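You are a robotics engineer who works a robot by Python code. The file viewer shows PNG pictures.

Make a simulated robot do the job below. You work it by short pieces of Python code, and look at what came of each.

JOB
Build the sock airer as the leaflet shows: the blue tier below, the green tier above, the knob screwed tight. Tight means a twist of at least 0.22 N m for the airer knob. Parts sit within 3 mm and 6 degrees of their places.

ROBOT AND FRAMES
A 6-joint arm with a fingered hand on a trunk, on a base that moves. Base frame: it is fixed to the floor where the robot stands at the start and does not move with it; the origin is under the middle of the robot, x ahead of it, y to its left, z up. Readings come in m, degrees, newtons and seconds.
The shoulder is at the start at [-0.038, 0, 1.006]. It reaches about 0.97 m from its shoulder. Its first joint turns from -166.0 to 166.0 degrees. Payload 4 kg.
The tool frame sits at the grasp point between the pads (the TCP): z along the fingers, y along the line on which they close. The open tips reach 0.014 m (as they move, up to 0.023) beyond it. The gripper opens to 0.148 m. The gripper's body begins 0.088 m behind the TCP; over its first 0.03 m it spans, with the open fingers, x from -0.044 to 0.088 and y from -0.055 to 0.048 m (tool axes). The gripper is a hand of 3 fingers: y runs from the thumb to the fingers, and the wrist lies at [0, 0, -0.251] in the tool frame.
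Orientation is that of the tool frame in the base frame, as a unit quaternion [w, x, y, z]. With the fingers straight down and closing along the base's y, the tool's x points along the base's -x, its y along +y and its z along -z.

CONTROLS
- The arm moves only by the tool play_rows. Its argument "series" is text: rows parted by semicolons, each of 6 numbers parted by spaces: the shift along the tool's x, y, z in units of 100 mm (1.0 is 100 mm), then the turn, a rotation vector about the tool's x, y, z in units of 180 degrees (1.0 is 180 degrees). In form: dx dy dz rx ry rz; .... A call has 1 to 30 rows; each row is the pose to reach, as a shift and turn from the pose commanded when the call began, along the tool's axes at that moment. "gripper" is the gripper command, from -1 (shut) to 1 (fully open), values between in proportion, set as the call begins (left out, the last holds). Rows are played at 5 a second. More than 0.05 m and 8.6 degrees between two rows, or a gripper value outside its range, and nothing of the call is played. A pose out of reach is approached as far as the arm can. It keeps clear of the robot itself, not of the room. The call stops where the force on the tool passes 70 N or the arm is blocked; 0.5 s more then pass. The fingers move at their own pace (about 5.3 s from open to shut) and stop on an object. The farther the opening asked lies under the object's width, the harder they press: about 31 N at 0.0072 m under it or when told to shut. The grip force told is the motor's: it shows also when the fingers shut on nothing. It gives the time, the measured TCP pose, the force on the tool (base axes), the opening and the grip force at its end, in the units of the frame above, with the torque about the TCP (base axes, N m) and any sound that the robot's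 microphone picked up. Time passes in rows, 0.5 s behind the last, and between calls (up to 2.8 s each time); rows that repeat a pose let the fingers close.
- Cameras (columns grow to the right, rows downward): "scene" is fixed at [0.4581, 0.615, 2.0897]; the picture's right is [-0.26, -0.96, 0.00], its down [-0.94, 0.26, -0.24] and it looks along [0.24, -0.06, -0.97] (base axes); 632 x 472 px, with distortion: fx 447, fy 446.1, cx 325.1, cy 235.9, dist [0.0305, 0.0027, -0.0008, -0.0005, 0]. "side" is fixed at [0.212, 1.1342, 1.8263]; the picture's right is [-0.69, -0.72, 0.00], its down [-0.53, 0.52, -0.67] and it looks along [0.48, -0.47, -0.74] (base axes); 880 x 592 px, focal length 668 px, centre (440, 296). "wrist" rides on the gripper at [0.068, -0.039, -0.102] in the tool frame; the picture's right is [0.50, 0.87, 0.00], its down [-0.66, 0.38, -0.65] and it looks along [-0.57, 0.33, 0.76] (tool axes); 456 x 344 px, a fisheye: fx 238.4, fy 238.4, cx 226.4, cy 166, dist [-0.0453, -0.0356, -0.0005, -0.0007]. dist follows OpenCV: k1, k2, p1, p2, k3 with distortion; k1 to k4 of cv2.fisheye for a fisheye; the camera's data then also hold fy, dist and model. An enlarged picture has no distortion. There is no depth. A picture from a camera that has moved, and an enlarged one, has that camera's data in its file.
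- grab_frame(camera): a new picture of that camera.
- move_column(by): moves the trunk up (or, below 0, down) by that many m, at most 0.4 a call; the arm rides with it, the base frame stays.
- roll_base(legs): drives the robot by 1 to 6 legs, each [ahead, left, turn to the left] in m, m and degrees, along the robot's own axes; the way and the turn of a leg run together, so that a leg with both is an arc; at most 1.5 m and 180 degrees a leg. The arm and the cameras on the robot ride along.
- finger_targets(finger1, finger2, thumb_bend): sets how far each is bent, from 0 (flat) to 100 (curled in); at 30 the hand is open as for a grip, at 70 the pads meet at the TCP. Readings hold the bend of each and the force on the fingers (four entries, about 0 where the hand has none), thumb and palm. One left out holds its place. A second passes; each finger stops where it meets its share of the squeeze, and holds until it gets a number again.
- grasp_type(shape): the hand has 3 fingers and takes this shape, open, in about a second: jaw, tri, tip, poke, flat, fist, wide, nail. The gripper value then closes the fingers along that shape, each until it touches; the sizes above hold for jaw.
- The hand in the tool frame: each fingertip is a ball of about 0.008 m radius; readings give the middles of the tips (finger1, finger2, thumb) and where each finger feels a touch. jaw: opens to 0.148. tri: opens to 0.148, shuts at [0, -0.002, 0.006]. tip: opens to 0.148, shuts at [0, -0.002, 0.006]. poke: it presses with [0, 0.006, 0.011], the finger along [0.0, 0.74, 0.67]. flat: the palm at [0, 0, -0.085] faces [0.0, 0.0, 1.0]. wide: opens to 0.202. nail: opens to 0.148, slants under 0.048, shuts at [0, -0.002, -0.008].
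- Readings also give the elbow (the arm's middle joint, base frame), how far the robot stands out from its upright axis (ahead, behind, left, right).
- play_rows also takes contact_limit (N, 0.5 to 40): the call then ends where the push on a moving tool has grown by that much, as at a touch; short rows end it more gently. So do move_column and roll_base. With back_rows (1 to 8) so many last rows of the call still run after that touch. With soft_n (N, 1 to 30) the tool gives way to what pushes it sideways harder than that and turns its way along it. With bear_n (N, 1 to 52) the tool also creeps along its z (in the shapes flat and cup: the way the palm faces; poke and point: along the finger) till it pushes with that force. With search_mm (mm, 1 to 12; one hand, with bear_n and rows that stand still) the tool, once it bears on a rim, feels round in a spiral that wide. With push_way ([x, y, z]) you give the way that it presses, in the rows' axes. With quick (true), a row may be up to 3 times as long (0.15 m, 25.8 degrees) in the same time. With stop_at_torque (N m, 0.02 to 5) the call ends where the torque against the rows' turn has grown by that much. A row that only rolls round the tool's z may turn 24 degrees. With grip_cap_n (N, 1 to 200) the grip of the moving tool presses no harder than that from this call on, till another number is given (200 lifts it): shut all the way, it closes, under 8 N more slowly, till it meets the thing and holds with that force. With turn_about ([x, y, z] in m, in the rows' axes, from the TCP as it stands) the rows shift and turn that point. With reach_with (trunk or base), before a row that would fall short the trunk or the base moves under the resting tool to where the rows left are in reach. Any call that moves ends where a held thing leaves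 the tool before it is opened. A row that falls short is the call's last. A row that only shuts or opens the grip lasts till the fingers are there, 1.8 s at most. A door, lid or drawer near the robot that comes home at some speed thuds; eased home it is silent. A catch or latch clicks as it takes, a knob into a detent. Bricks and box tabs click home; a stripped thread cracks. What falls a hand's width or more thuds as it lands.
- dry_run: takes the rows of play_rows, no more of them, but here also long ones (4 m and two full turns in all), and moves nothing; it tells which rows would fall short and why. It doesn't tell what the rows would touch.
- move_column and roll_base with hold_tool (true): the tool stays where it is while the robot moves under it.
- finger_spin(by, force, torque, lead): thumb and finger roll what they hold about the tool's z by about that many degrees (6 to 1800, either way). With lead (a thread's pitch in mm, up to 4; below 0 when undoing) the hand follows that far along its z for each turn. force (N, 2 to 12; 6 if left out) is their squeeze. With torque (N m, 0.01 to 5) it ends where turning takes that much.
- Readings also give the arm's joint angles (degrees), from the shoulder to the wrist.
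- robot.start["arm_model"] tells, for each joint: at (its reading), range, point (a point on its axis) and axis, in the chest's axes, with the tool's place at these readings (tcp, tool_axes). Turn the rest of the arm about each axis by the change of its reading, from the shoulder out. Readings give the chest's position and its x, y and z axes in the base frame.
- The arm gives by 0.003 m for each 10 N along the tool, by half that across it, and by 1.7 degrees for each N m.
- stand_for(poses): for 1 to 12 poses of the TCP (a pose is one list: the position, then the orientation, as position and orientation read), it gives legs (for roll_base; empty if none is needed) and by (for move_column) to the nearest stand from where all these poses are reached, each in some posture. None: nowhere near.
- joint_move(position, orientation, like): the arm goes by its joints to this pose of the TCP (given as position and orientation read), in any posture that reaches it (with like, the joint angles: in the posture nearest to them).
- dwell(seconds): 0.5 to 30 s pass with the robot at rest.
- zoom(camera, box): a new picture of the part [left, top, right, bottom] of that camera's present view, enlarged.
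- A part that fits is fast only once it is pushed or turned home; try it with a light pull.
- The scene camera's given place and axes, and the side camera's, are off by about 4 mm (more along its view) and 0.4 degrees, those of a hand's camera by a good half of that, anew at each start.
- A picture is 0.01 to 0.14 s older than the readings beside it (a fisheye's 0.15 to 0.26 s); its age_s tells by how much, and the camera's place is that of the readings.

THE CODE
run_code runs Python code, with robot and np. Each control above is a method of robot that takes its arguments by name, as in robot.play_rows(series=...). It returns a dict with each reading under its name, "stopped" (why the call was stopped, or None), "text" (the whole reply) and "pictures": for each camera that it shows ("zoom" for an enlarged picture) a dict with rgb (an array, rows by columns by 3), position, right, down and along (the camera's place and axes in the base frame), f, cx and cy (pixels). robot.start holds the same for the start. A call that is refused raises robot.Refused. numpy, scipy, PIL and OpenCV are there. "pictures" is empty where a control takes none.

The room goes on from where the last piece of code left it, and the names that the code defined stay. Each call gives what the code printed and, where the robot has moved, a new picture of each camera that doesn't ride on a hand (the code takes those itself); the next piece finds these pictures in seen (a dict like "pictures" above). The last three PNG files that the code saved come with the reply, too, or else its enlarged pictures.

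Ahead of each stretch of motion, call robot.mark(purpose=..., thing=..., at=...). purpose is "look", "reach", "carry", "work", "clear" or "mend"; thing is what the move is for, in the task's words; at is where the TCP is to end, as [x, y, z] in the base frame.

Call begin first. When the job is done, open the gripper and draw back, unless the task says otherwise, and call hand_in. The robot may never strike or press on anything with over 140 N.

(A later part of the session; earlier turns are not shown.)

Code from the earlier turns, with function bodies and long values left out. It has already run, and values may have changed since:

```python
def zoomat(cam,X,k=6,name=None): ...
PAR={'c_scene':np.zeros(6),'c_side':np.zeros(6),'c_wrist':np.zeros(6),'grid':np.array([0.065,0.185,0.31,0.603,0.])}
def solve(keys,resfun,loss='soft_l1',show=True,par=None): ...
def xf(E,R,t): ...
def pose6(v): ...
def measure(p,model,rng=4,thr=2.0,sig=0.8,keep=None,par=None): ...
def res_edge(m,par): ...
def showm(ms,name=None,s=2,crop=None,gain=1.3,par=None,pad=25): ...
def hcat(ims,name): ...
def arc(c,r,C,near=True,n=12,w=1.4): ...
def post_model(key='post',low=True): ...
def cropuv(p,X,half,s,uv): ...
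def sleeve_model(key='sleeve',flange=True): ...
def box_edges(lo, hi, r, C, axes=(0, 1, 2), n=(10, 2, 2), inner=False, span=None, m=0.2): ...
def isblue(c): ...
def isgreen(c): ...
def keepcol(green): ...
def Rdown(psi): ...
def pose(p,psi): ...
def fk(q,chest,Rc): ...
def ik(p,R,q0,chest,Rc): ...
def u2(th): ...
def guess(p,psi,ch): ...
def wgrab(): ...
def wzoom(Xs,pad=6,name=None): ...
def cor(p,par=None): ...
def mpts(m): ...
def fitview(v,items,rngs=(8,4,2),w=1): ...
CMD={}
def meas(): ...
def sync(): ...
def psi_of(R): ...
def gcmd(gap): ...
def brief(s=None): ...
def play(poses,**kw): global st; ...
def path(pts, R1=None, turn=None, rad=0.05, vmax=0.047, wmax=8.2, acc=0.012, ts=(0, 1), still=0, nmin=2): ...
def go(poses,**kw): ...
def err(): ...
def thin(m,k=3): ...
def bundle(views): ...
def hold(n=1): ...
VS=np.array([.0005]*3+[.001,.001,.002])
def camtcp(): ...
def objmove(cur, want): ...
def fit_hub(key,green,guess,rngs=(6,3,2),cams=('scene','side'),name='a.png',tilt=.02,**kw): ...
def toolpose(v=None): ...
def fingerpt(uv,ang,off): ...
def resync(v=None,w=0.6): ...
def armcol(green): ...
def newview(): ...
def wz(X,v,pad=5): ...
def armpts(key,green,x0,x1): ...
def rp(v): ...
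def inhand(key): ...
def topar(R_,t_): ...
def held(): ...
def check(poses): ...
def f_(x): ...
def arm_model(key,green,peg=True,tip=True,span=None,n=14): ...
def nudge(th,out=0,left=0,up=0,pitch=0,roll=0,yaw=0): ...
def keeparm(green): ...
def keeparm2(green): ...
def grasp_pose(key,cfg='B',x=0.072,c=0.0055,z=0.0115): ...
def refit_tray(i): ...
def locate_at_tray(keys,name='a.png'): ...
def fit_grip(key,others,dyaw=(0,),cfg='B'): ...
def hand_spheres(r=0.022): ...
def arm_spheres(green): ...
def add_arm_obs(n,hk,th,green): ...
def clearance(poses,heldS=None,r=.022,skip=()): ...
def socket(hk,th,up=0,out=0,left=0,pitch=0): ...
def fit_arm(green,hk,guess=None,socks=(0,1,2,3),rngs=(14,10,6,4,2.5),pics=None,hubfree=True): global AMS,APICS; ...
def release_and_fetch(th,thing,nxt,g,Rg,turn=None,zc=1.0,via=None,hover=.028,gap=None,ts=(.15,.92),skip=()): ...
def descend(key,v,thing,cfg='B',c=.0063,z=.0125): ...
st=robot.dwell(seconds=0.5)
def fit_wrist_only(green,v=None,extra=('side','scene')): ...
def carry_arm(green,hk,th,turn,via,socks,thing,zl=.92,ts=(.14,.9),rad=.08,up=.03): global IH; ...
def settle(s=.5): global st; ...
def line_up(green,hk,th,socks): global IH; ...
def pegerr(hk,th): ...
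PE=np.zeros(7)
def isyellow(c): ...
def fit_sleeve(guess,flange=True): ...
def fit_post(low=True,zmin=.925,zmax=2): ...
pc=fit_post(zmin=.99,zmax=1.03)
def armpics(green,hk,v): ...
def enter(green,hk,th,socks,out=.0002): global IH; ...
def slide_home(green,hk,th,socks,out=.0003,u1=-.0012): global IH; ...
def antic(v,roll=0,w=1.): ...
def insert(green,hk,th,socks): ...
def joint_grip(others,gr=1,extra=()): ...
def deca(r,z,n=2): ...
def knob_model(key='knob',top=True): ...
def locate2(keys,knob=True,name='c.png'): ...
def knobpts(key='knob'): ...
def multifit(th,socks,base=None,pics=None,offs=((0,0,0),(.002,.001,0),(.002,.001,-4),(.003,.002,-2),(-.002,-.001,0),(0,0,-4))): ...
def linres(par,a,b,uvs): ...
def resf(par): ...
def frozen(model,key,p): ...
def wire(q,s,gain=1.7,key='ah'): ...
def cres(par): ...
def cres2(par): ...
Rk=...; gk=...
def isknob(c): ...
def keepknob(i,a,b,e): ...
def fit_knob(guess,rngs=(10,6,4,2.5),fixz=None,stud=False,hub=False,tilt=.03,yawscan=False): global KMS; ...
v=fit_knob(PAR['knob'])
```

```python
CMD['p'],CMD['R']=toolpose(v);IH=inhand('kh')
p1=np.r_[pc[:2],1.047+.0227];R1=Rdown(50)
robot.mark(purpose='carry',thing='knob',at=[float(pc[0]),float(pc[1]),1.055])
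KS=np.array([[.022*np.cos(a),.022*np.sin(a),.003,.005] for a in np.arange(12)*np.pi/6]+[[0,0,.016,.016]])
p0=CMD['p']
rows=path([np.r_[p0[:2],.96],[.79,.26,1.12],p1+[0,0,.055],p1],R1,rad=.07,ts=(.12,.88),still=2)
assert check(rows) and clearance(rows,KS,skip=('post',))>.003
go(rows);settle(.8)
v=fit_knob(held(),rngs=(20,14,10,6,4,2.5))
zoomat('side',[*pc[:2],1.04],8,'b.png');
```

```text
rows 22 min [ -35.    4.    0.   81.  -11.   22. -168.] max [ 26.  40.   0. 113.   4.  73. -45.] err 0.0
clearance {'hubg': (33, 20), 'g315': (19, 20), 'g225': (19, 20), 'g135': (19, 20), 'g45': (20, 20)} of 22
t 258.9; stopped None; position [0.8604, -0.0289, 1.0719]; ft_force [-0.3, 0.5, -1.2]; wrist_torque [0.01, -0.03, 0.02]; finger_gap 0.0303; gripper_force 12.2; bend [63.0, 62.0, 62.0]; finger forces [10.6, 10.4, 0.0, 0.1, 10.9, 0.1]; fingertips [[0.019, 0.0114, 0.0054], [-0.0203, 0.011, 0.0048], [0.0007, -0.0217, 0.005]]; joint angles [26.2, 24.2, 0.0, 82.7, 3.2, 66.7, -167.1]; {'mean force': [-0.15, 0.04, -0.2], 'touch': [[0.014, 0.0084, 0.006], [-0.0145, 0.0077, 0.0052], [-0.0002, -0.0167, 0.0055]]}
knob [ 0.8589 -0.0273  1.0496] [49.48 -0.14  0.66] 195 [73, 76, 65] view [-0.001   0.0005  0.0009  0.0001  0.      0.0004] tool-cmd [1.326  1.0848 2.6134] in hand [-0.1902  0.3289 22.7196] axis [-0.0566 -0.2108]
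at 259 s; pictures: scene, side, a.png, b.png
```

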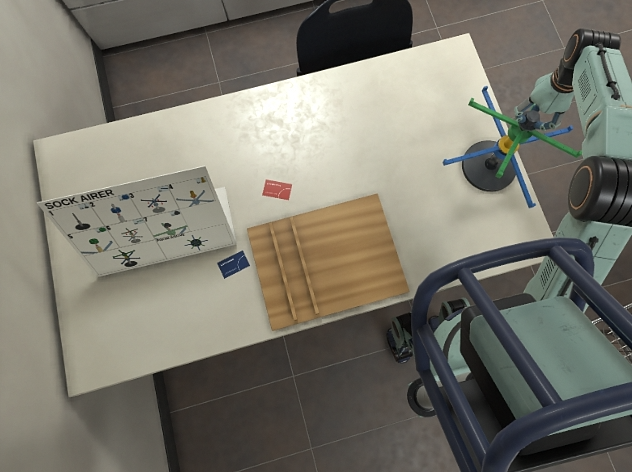

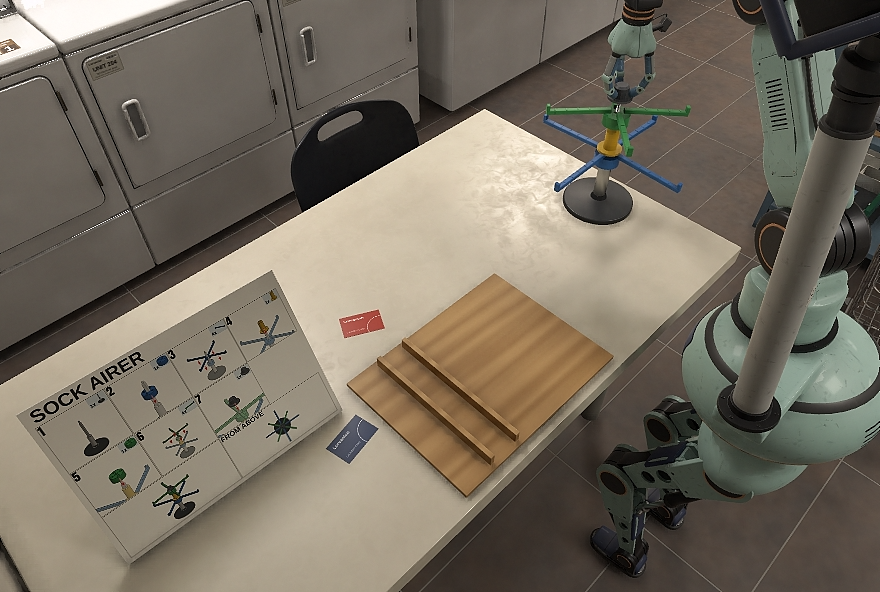

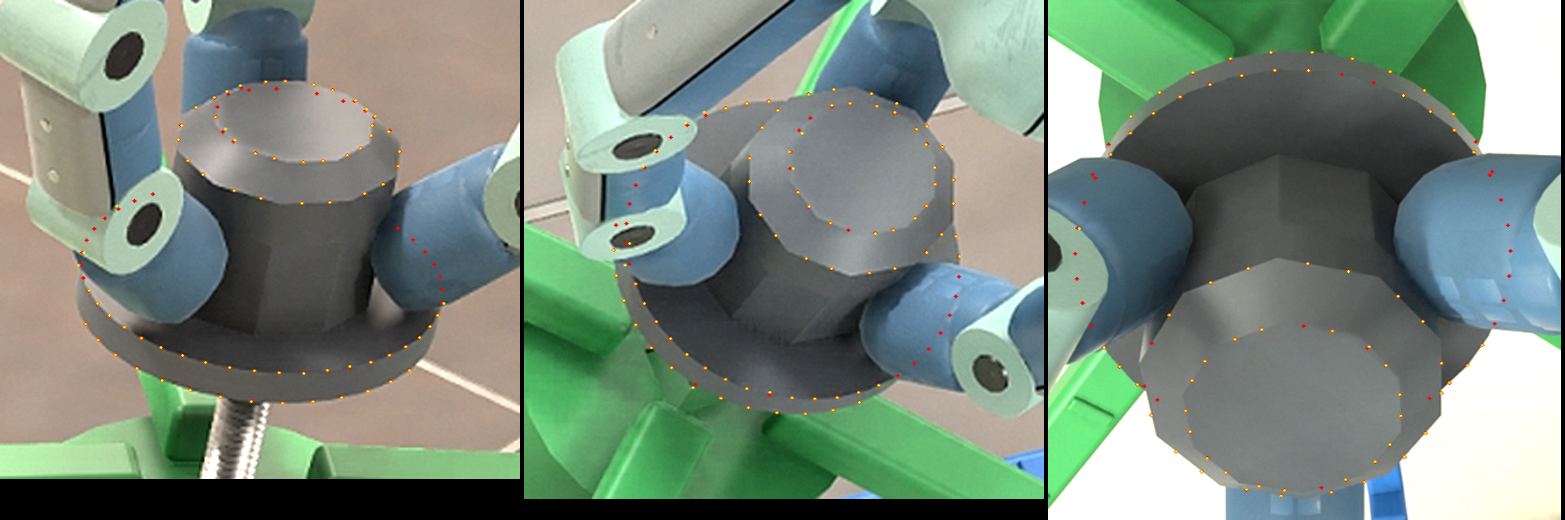

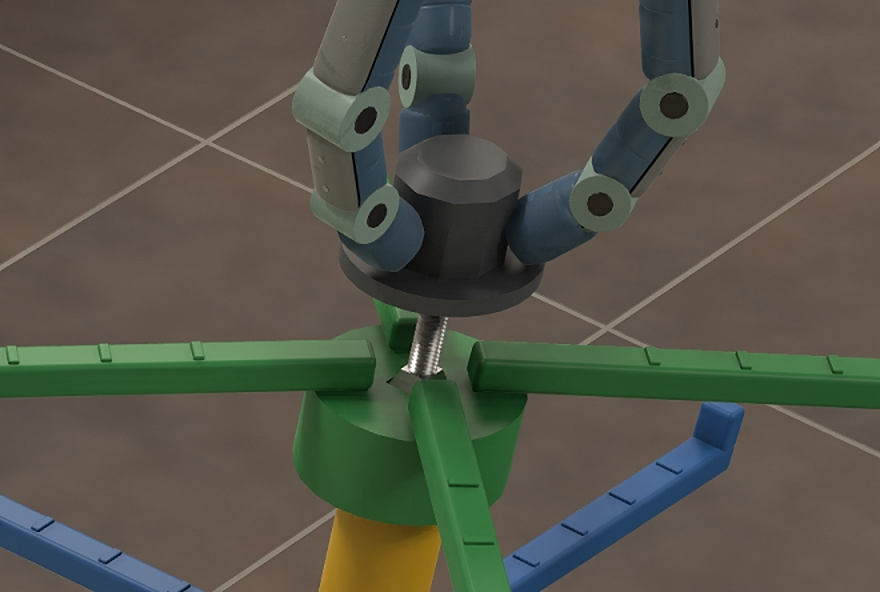

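```python
pc=np.array([0.8580,-0.0286]);IH=inhand('kh')
def kpose(z,dxy=(0,0)): return np.r_[pc+dxy,z,held()[3],0,0]
p,R=objmove(held(),kpose(1.0385))
go(path([p+[0,0,.004],p],R,rad=.003,vmax=.004,acc=.003,ts=(0,.7),nmin=4,still=1),contact_limit=3);brief()
v=fit_knob(held(),rngs=(14,10,6,4,2.5));print((PAR['kh'][:2]-pc)*1000)
if np.linalg.norm(PAR['kh'][:2]-pc)<.0012 and not st['stopped']:
    IH=inhand('kh');z0=PAR['kh'][2]
    rows=[objmove(held(),kpose(z)) for z in np.arange(z0-.0005,1.0215,-.001)]
    go(rows,contact_limit=3);brief()
    wgrab();CMD['p'],CMD['R']=toolpose()
    v=fit_knob(np.r_[camtcp()-[0,0,.022],PAR['kh'][3:]],rngs=(16,10,6,4,2.5));print((PAR['kh'][:2]-pc)*1000)
zoomat('side',[*pc[:2],1.04],8,'b.png');
```

```text
t 260.1; stopped None; position [0.8586, -0.0309, 1.0604]; ft_force [-0.3, -0.9, -0.6]; wrist_torque [0.01, -0.01, 0.01]; finger_gap 0.0299; gripper_force 11.8; bend [63.0, 62.0, 62.0]; finger forces [9.8, 10.4, 0.0, 0.0, 10.7, 0.0]; fingertips [[0.0185, 0.0106, 0.006], [-0.0195, 0.0111, 0.006], [0.0007, -0.0217, 0.005]]; joint angles [26.5, 24.2, 0.0, 84.5, 3.8, 64.1, -167.8]; {'touch': [[0.0137, 0.0089, 0.0056], [-0.0155, 0.0076, 0.0056], [0.0, -0.0171, 0.0047]], "joints allow a turn about the tool's z of": [340.0, 0.0]}
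knob [ 0.8585 -0.0282  1.0384] [48.76 -0.35 -0.07] 195 [73, 74, 69] view [ 0.0004  0.0024 -0.0001 -0.0036 -0.0013 -0.0006] tool-cmd [1.6917 1.5496 2.6211] in hand [-0.2345  0.278  22.7944] axis [-0.1281 -0.129 ]
[0.4828 0.3751]
STOPPED stopped in row 15: the force on the tool changed by as much as was asked; the commanded pose now lies on the row's line, as far along as the tool got
t 263.6; stopped stopped in row 15: the force on the tool changed by as much as was asked; the commanded pose now lies on the row's line, as far along as the tool got; position [0.8582, -0.0294, 1.0488]; ft_force [1.4, 1.0, 1.3]; wrist_torque [-0.03, -0.02, 0.01]; finger_gap 0.031; gripper_force 11.9; bend [63.0, 62.0, 62.0]; finger forces [10.7, 11.5, 0.0, 0.0, 11.8, 0.0]; fingertips [[0.0193, 0.0105, 0.0047], [-0.0205, 0.011, 0.0055], [0.0007, -0.0217, 0.005]]; joint angles [26.8, 24.9, 0.0, 85.5, 4.4, 62.6, -168.4]; {'touch': [[0.014, 0.0081, 0.0056], [-0.0157, 0.008, 0.006], [-0.0004, -0.0176, 0.0052]], "joints allow a turn about the tool's z of": [340.0, 0.0], 'stopped in row 15': "the force on the tool changed by as much as was asked; the commanded pose now lies on the row's line, as far along as the tool got"}
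knob [ 0.858  -0.0288  1.0268] [49.5   0.05 -0.  ] 196 [75, 74, 68] view [ 0.0005  0.0007 -0.001   0.     -0.0003 -0.0002] tool-cmd [ 0.5817  0.7031 -0.9529] in hand [-0.2021  0.0745 22.4611] axis [-0.4839 -0.1765]
[ 0.0207 -0.2132]
at 264 s; pictures: scene, side, a.png, b.png
```

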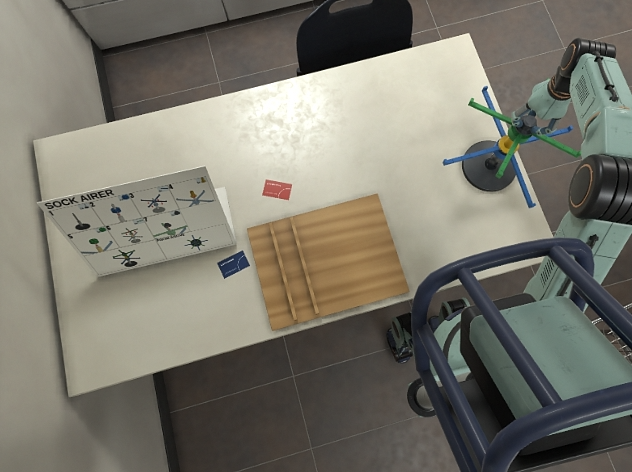

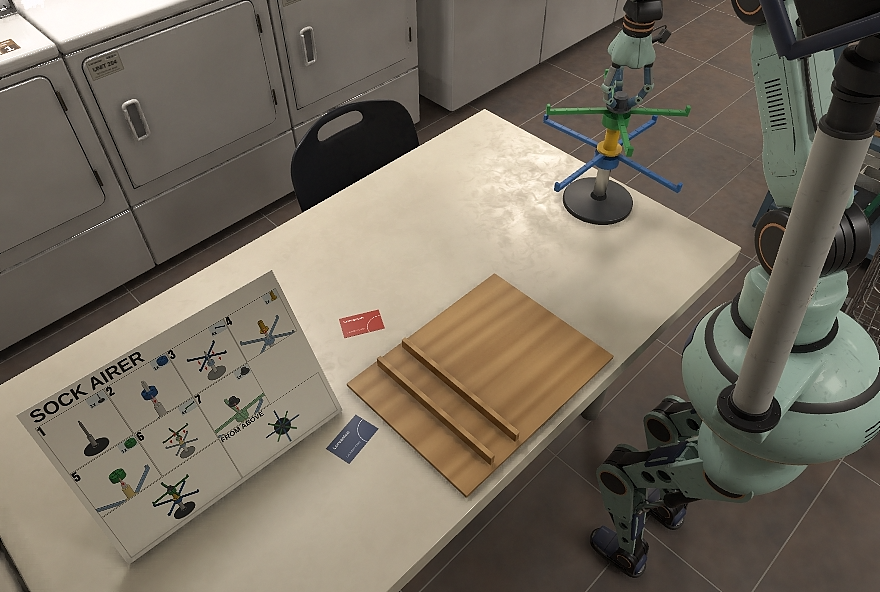

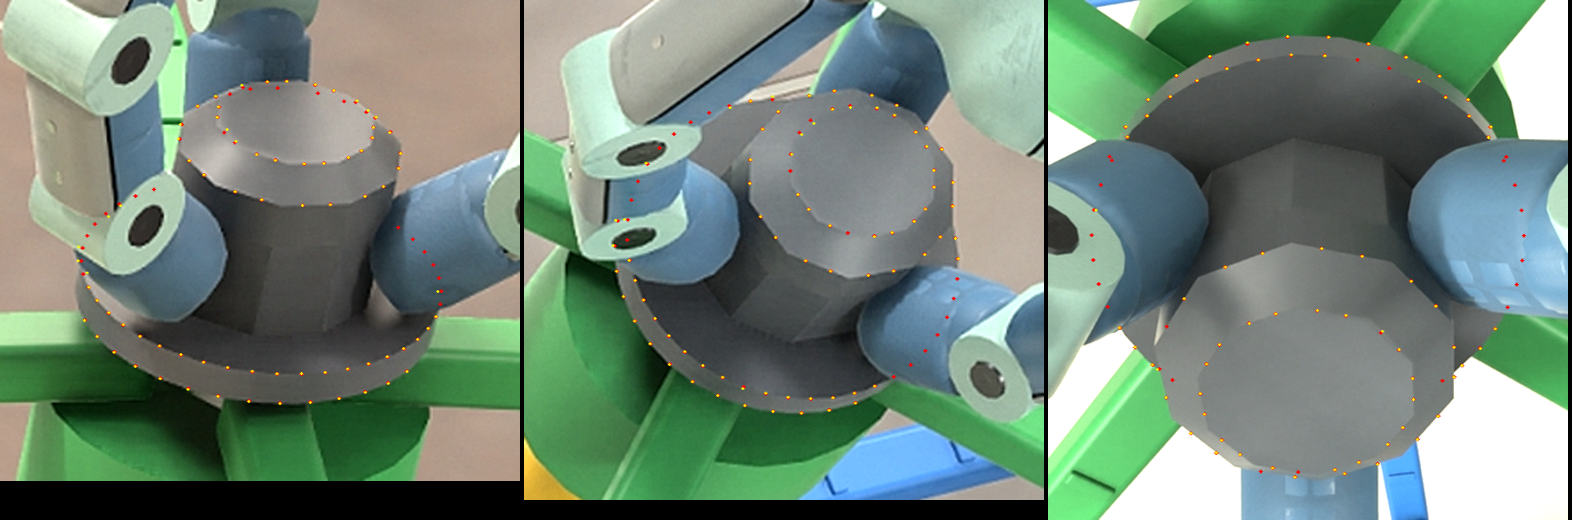

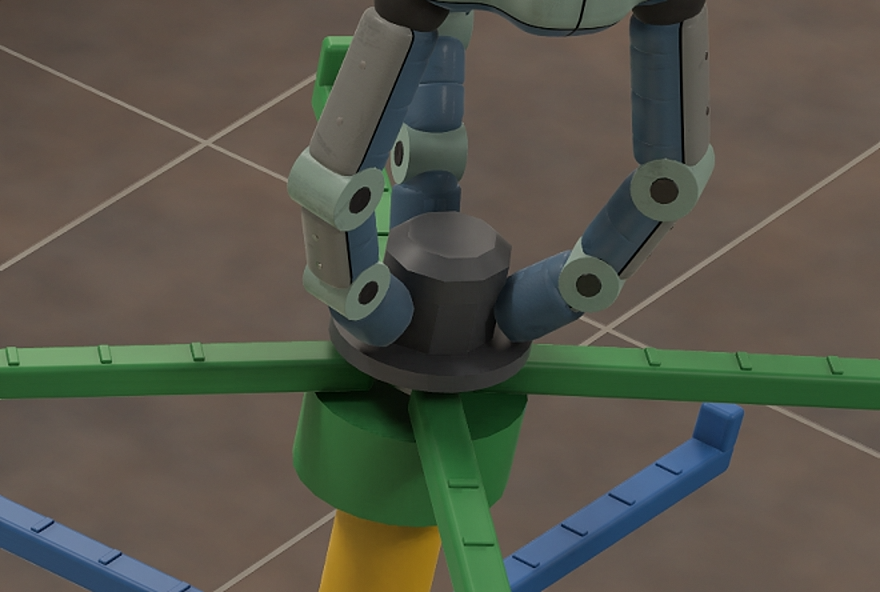

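```python
def twist(deg,step=20,dz=0,lead_in=0,**kw):
    global st
    n=max(2,int(np.ceil(abs(deg)/step))+1);wv=np.ones(n);wv[[0,-1]]=.5;a=np.cumsum(wv)/wv.sum()
    rows=[[0,0,0,0,0,0]]*lead_in+[[0,0,dz*10*k,0,0,deg/180*k] for k in a]
    st=robot.play_rows(series='; '.join(' '.join(f'{x:.5f}' for x in r) for r in rows),**kw);sync();brief();return st
def look_knob(dyaw=0):
    g=PAR['kh'].copy();g[3]-=np.radians(dyaw);g[4:]=0
    v=fit_knob(g,rngs=(8,5,3,2),tilt=.015,yawscan=True);print('off axis',(PAR['kh'][:2]-pc)*1000,'tool',(toolpose(v)[0]-np.r_[pc,0])*1000)
    zoomat('side',[*pc,1.0],4,'b.png');return v
REF=[zoomat(c,[*pc,.9],3) for c in('side','scene')]
robot.mark(purpose='work',thing='knob',at=[float(pc[0]),float(pc[1]),1.048])
q0=st['joint angles'][-1]
twist(330,bear_n=3,stop_at_torque=.15)
v=look_knob(st['joint angles'][-1]-q0)
```

```text
t 267.6; stopped None; position [0.8576, -0.0303, 1.0462]; ft_force [2.3, 0.0, 3.6]; wrist_torque [0.01, -0.04, 0.01]; finger_gap 0.0315; gripper_force 12.4; bend [63.0, 63.0, 61.0]; finger forces [9.6, 10.8, 0.0, 0.0, 12.3, 0.1]; fingertips [[0.0183, 0.0101, 0.0057], [-0.0202, 0.0105, 0.0051], [-0.0001, -0.0228, 0.005]]; joint angles [26.8, 25.0, 0.0, 85.7, 4.4, 62.4, 161.6]; {'touch': [[0.0141, 0.007, 0.005], [-0.015, 0.008, 0.0051], [-0.0011, -0.0177, 0.0048]], "joints allow a turn about the tool's z of": [10.0, -330.0]}
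knob [ 0.858  -0.0288  1.0257] [-277.16    0.01   -0.08] 135 [70, 63, 28] view [ 0.0013 -0.0003  0.0009  0.      0.     -0.0002] tool-cmd [ 0.7406 -0.445   1.2681] in hand [-1.6846  0.7958 21.7975] axis [-0.371  -0.2241]
off axis [-0.0081 -0.2174] tool [   0.3406   -2.145  1047.4681]
at 268 s; pictures: scene, side, a.png, b.png
```

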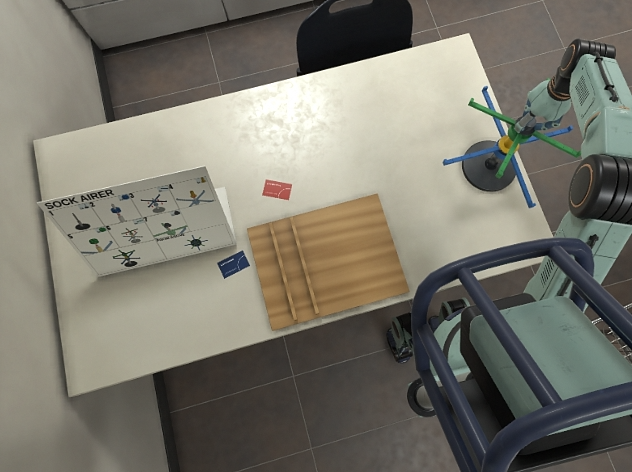

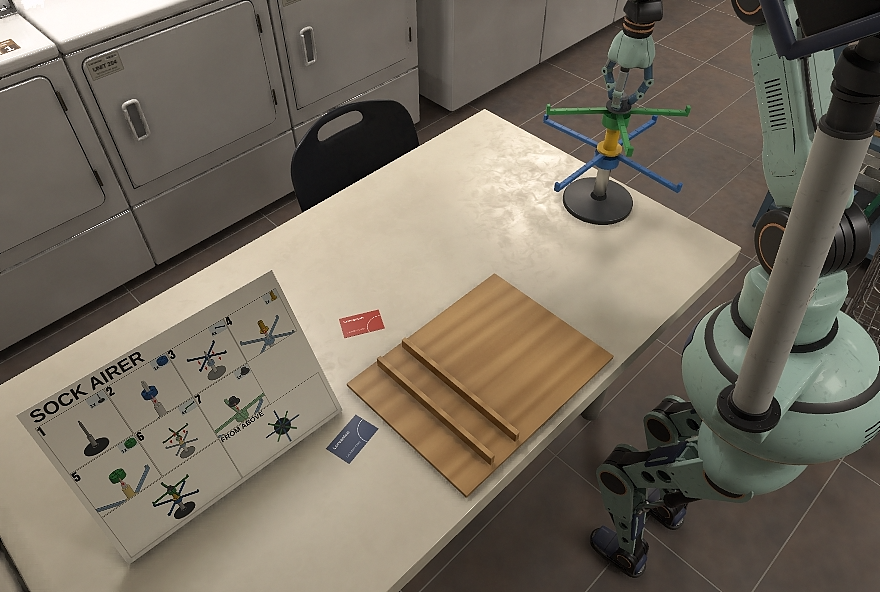

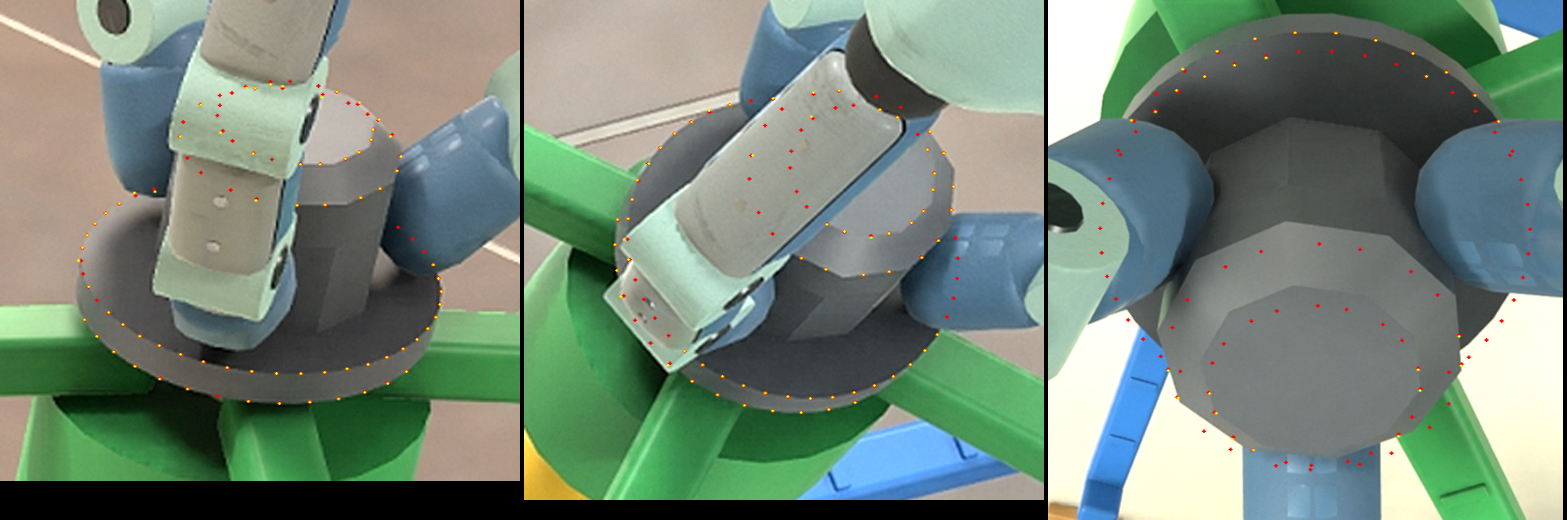

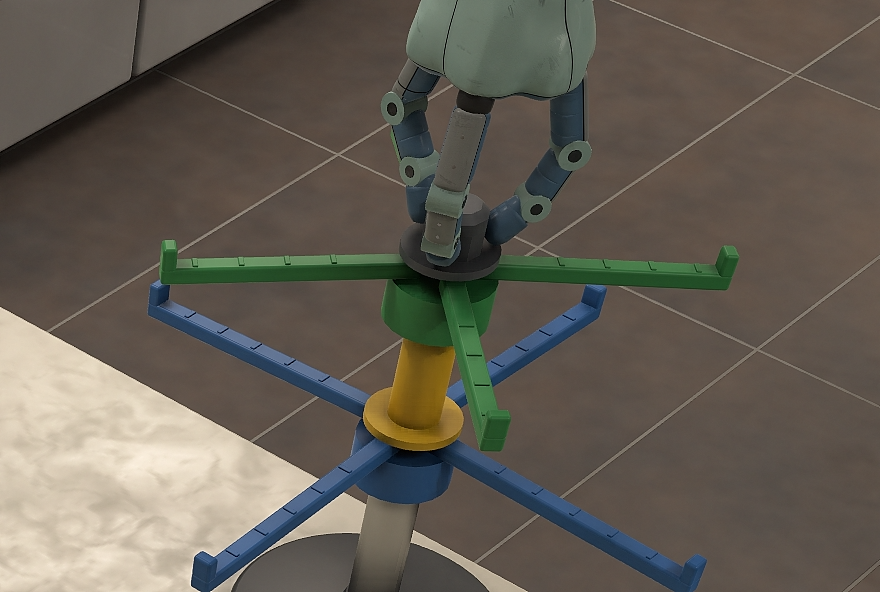

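```python
def wind_back(deg,up=.0022,dxy=(0,0),step=23):
    global st
    n=max(2,int(np.ceil(abs(deg)/step))+1);wv=np.ones(n);wv[[0,-1]]=.5;a=np.cumsum(wv)/wv.sum()
    s=CMD['R'].T@np.array([dxy[0],dxy[1],up])*10
    rows=[[0]*6]+[[*s,0,0,-deg/180*k] for k in a]
    st=robot.play_rows(series='; '.join(' '.join(f'{x:.5f}' for x in r) for r in rows),gripper=gcmd(.044));sync();brief();return st
robot.mark(purpose='work',thing='knob',at=[float(pc[0]),float(pc[1]),1.047])
wind_back(324,dxy=(.0003,0))
v=look_knob(0)
```

```text
Traceback (most recent call last):
  File "code126", line 8, in <module>
    wind_back(324,dxy=(.0003,0))
    ~~~~~~~~~^^^^^^^^^^^^^^^^^^^
  File "code126", line 6, in wind_back
    st=robot.play_rows(series='; '.join(' '.join(f'{x:.5f}' for x in r) for r in rows),gripper=gcmd(.044));sync();brief();return st
Refused: row 2 steps farther than a row can; nothing moved
at 268 s; pictures: scene, side
```

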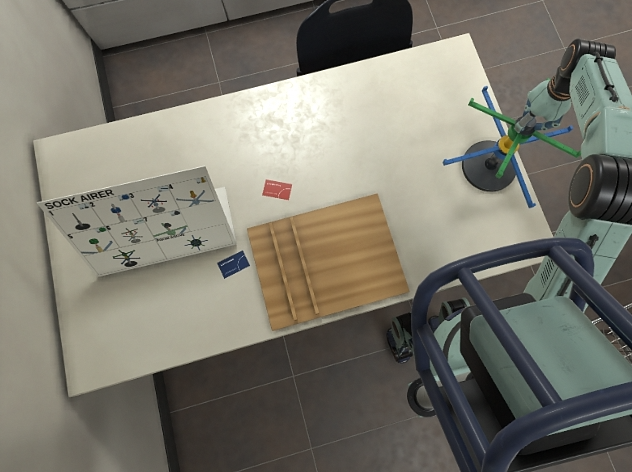

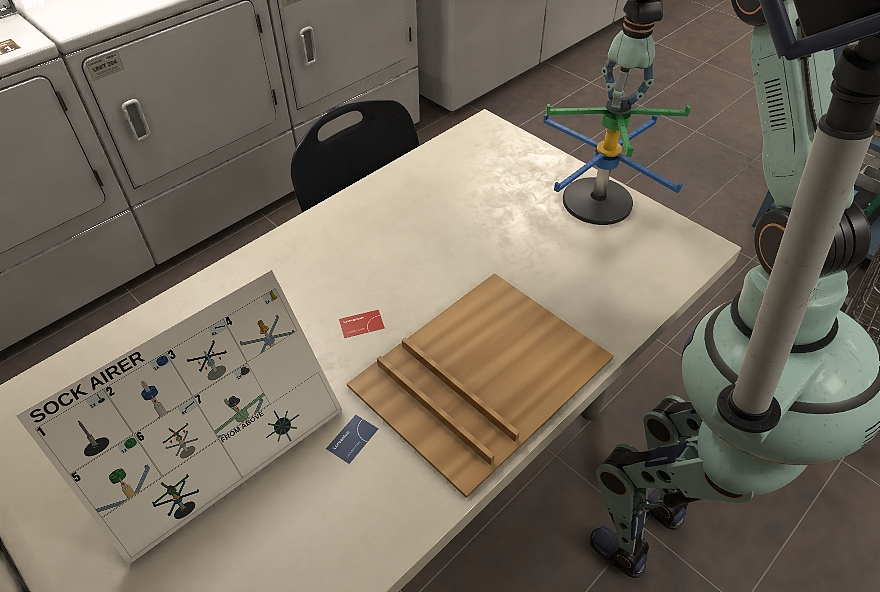

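```python
def wind_back(deg,up=.0022,dxy=(0,0),step=23):
    global st
    n=max(1,int(np.ceil((deg-18)/step)));a=np.r_[8,8+np.arange(1,n+1)*(deg-18)/n,deg]
    s=CMD['R'].T@np.array([dxy[0],dxy[1],up])*10
    rows=[[0]*6]+[[*s,0,0,-k/180] for k in a]
    st=robot.play_rows(series='; '.join(' '.join(f'{x:.5f}' for x in r) for r in rows),gripper=gcmd(.044));sync();brief();return st
def look_knob(dyaw=0):
    g=PAR['kh'].copy();g[3]-=np.radians(dyaw);g[4:]=0
    v=fit_knob(g,rngs=(14,10,6,3,2),tilt=.015,yawscan=True);print('off axis',(PAR['kh'][:2]-pc)*1000,'tool',(toolpose(v)[0]-np.r_[pc,0])*1000)
    zoomat('side',[*pc,1.0],4,'b.png');return v
wind_back(324,dxy=(.0003,0))
v=look_knob(0)
```

```text
t 272.5; stopped None; position [0.8577, -0.0301, 1.0492]; ft_force [-0.2, 0.0, 0.6]; wrist_torque [0.01, 0.01, 0.01]; finger_gap 0.0462; gripper_force 0.1; bend [58.0, 58.0, 57.0]; finger forces [0.0, 0.0, 0.0, 0.0, 0.0, 0.1]; fingertips [[0.026, 0.0147, 0.0061], [-0.0261, 0.0137, 0.0048], [0.0005, -0.0306, 0.0054]]; joint angles [26.6, 25.0, 0.0, 85.4, 4.1, 62.9, -162.3]; {"joints allow a turn about the tool's z of": [330.0, -10.0]}
knob [ 0.858  -0.0289  1.0257] [-277.11   -0.06   -0.01] 198 [68, 68, 73] view [-0.0002  0.0024  0.0002  0.0013 -0.0002 -0.0002] tool-cmd [-0.4931  2.0998  0.0466] in hand [ 0.1198 -1.2481 23.5818] axis [-0.3105  0.2031]
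off axis [ 0.0256 -0.2555] tool [  -0.7931    0.5998 1049.2466]
at 272 s; pictures: scene, side, a.png, b.png
```

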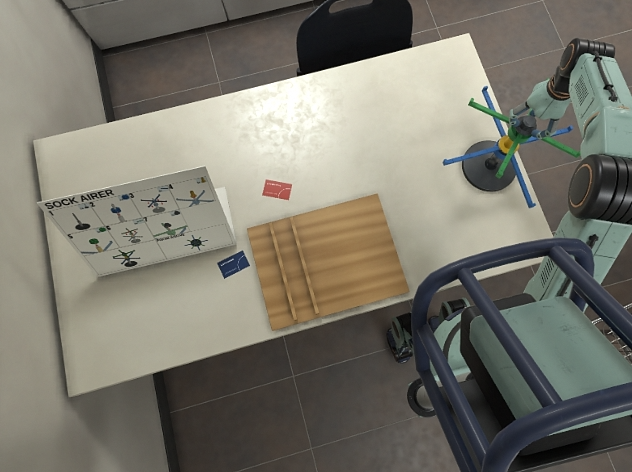

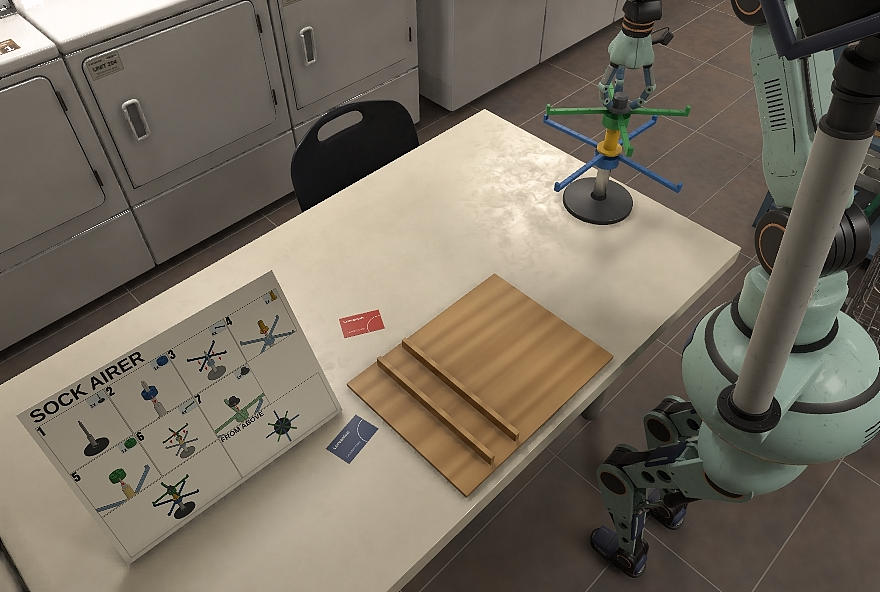

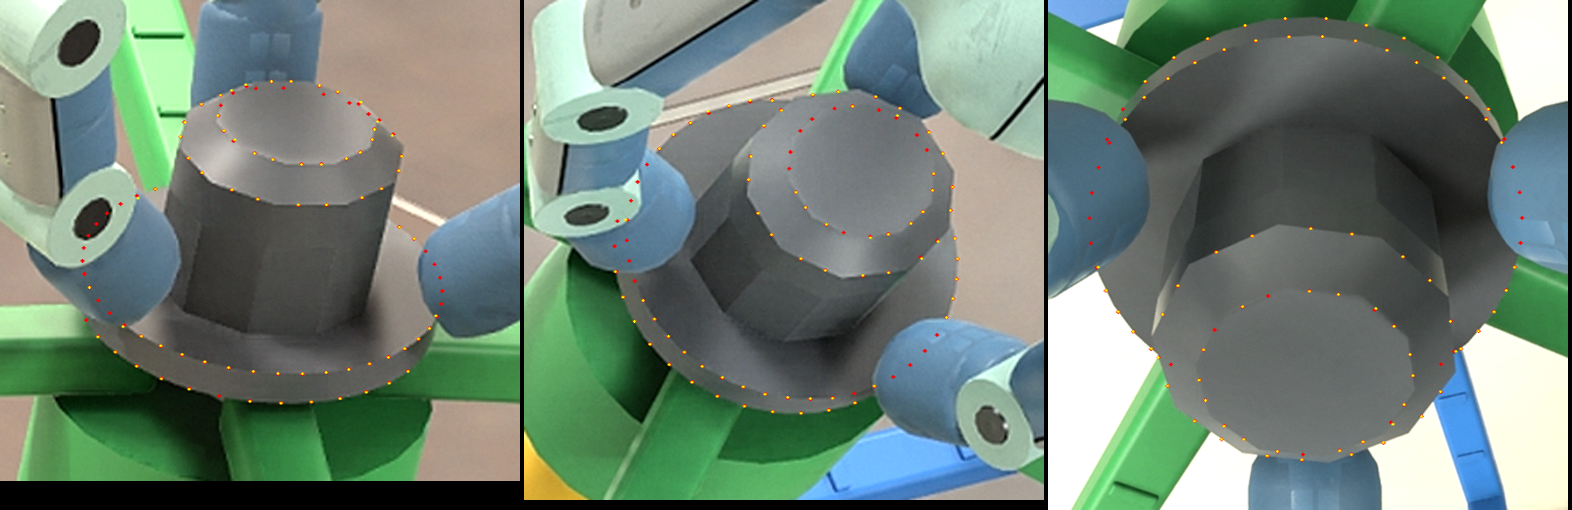

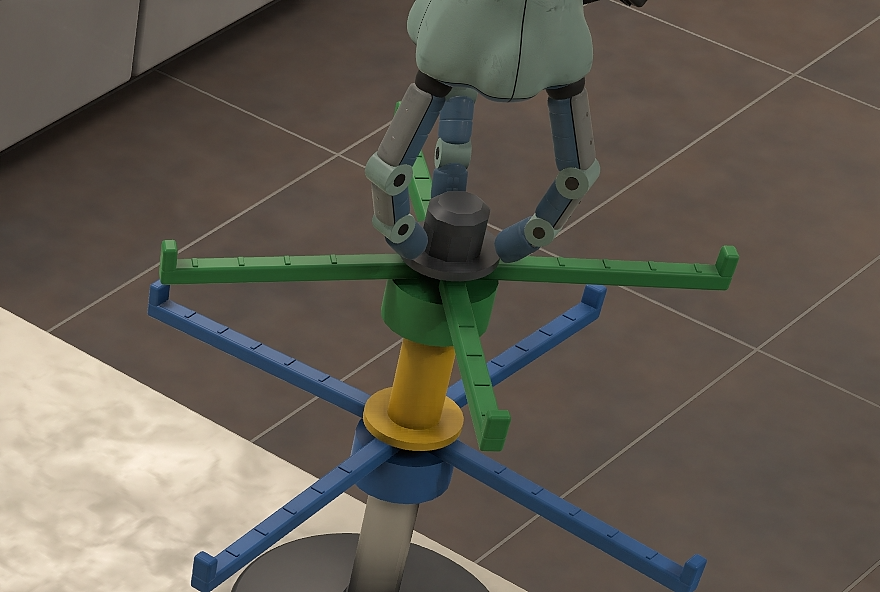

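```python
def regrip(v,cap=12,k=.8):
    global st
    d=(PAR['kh'][:2]-toolpose(v)[0][:2])*k
    if np.linalg.norm(d)<.0004: rows=hold(1)
    else: rows=[(CMD['p']+np.r_[d,0],CMD['R'])]*4
    go(rows,gripper=-1,grip_cap_n=cap);brief()
regrip(v)
assert st['gripper_force']>8 and np.linalg.norm(st['ft_force'][:2])<5
q0=st['joint angles'][-1]
twist(324,bear_n=2,stop_at_torque=.15)
dq=st['joint angles'][-1]-q0
if not st['stopped']: wind_back(324,up=.0015)
v=look_knob(dq)
```

```text
t 274.6; stopped None; position [0.8583, -0.0302, 1.0487]; ft_force [-1.2, -0.3, -1.1]; wrist_torque [-0.01, 0.02, 0.0]; finger_gap 0.0319; gripper_force 10.9; bend [63.0, 63.0, 61.0]; finger forces [7.8, 8.2, 0.1, 0.1, 7.7, 0.1]; fingertips [[0.0184, 0.0104, 0.0055], [-0.0202, 0.0111, 0.0047], [0.0002, -0.0217, 0.0048]]; joint angles [26.6, 25.1, 0.0, 85.2, 4.1, 63.0, -162.0]; {'mean force': [-0.4, -0.45, -0.04], 'touch': [[0.0135, 0.0083, 0.0048], [-0.0152, 0.0078, 0.0038], [-0.0008, -0.0172, 0.0039]], "joints allow a turn about the tool's z of": [330.0, -10.0]}
t 278.6; stopped None; position [0.8567, -0.0312, 1.0465]; ft_force [0.2, -0.5, 2.6]; wrist_torque [0.04, 0.0, 0.03]; finger_gap 0.0324; gripper_force 11.8; bend [63.0, 63.0, 61.0]; finger forces [9.7, 11.3, 0.0, 0.0, 10.1, 0.1]; fingertips [[0.0185, 0.0096, 0.0051], [-0.0196, 0.0095, 0.0051], [0.0002, -0.0217, 0.0048]]; joint angles [26.7, 25.2, 0.0, 85.5, 4.2, 62.5, 161.9]; {'touch': [[0.0149, 0.0083, 0.004], [-0.0156, 0.0078, 0.0036], [-0.0013, -0.0167, 0.0036]], "joints allow a turn about the tool's z of": [10.0, -330.0]}
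t 283.1; stopped None; position [0.8588, -0.0319, 1.0473]; ft_force [0.2, -0.3, 0.8]; wrist_torque [0.01, 0.0, -0.02]; finger_gap 0.0434; gripper_force 0.0; bend [58.0, 58.0, 58.0]; finger forces [0.1, 0.0, 0.0, 0.1, 0.0, 0.0]; fingertips [[0.0265, 0.0153, 0.0059], [-0.0268, 0.0152, 0.0052], [0.0003, -0.0298, 0.0067]]; joint angles [26.7, 25.3, 0.0, 85.2, 4.3, 62.7, -162.5]; {"joints allow a turn about the tool's z of": [330.0, -10.0]}
knob [ 0.858  -0.0288  1.0245] [-601.01    0.02   -0.01] 207 [71, 71, 73] view [-0.0008 -0.0003 -0.0006 -0.0003 -0.0001  0.    ] tool-cmd [-0.5124  2.1906  0.7212] in hand [-0.2253  0.8195 23.482 ] axis [-0.4477  0.0281]
off axis [ 0.0059 -0.2205] tool [   0.2876   -1.1094 1048.0212]
at 283 s; pictures: scene, side, a.png, b.png
```

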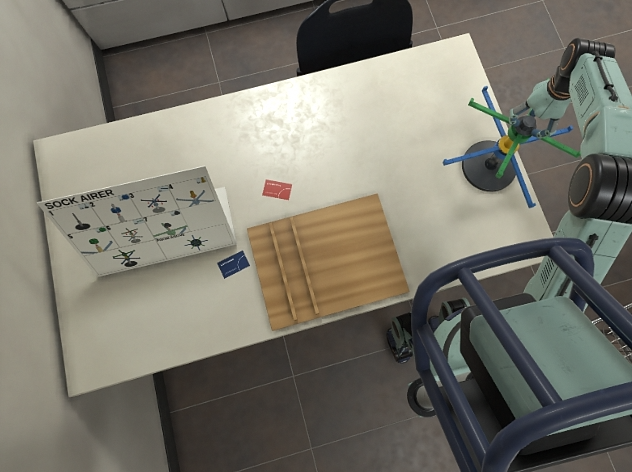

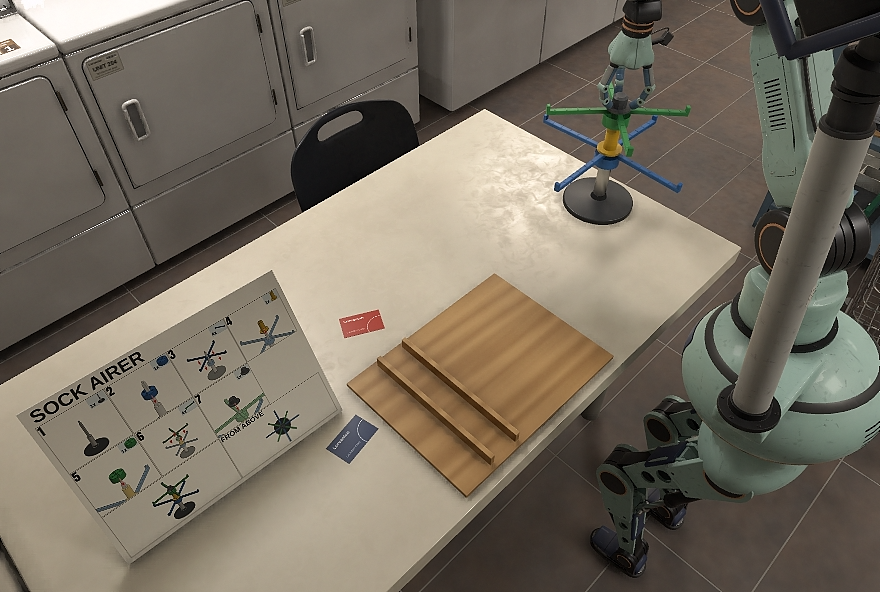

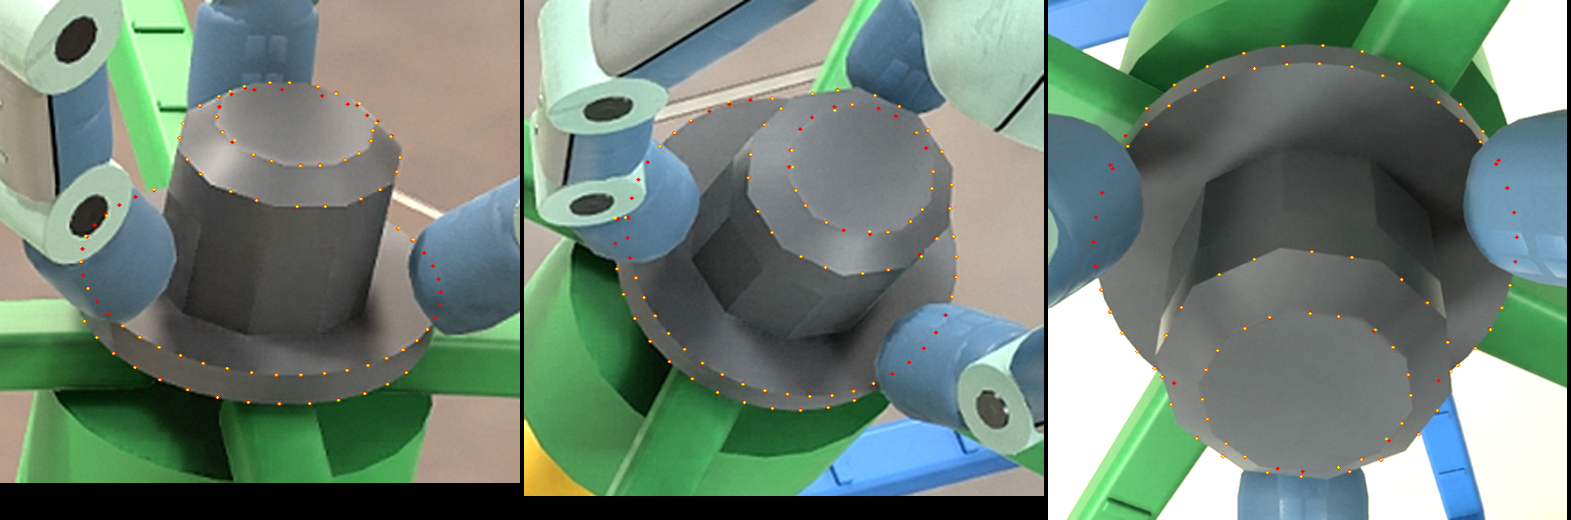

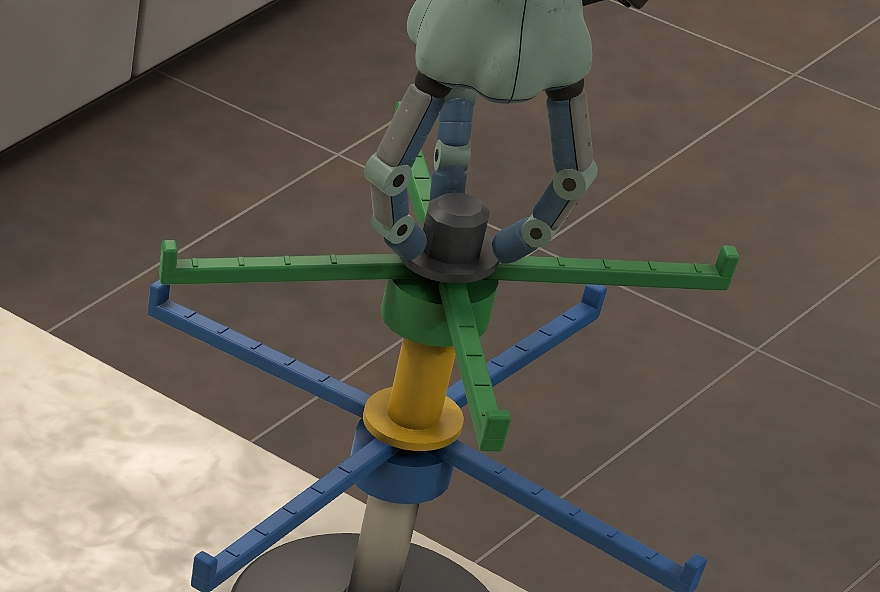

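```python
regrip(v,k=.7)
assert st['gripper_force']>8 and np.linalg.norm(st['ft_force'][:2])<5
q0=st['joint angles'][-1]
twist(324,step=14,bear_n=2,stop_at_torque=.12)
dq=st['joint angles'][-1]-q0
v=look_knob(dq)
```

```text
t 284.9; stopped None; position [0.8578, -0.0305, 1.0447]; ft_force [-0.1, -1.5, 0.9]; wrist_torque [0.01, -0.04, 0.01]; finger_gap 0.0283; gripper_force 12.2; bend [63.0, 62.0, 62.0]; finger forces [11.3, 11.0, 0.0, 0.0, 11.4, 0.0]; fingertips [[0.0183, 0.0102, 0.005], [-0.0188, 0.0104, 0.0058], [-0.0002, -0.022, 0.0062]]; joint angles [26.7, 25.1, 0.0, 85.6, 4.3, 62.4, -162.4]; {'mean force': [-0.02, -0.85, 0.06], 'touch': [[0.0141, 0.0082, 0.0061], [-0.0151, 0.0087, 0.0062], [0.0002, -0.017, 0.0047]], "joints allow a turn about the tool's z of": [330.0, -10.0]}
t 290.4; stopped None; position [0.8586, -0.0308, 1.0433]; ft_force [1.3, -1.2, 1.4]; wrist_torque [0.0, -0.04, 0.05]; finger_gap 0.0276; gripper_force 11.9; bend [63.0, 63.0, 62.0]; finger forces [10.5, 11.4, 0.0, 0.1, 13.0, 0.1]; fingertips [[0.0183, 0.0102, 0.005], [-0.0199, 0.0105, 0.0057], [-0.0002, -0.022, 0.0062]]; joint angles [26.7, 25.1, 0.0, 86.0, 4.4, 61.8, 161.5]; {'touch': [[0.0145, 0.0067, 0.0063], [-0.0148, 0.0085, 0.0065], [0.0002, -0.0172, 0.0052]], "joints allow a turn about the tool's z of": [10.0, -330.0]}
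knob [ 0.858  -0.0288  1.0234] [-924.94    0.05   -0.03] 187 [71, 68, 70] view [ 0.0002  0.0014  0.0002  0.0004  0.0004 -0.0003] tool-cmd [-0.979   1.8577  0.9977] in hand [-0.0612 -0.1823 20.8719] axis [-0.3539 -0.421 ]
off axis [-0.0047 -0.1969] tool [  -0.379    -0.3423 1044.2977]
at 290 s; pictures: scene, side, a.png, b.png
```

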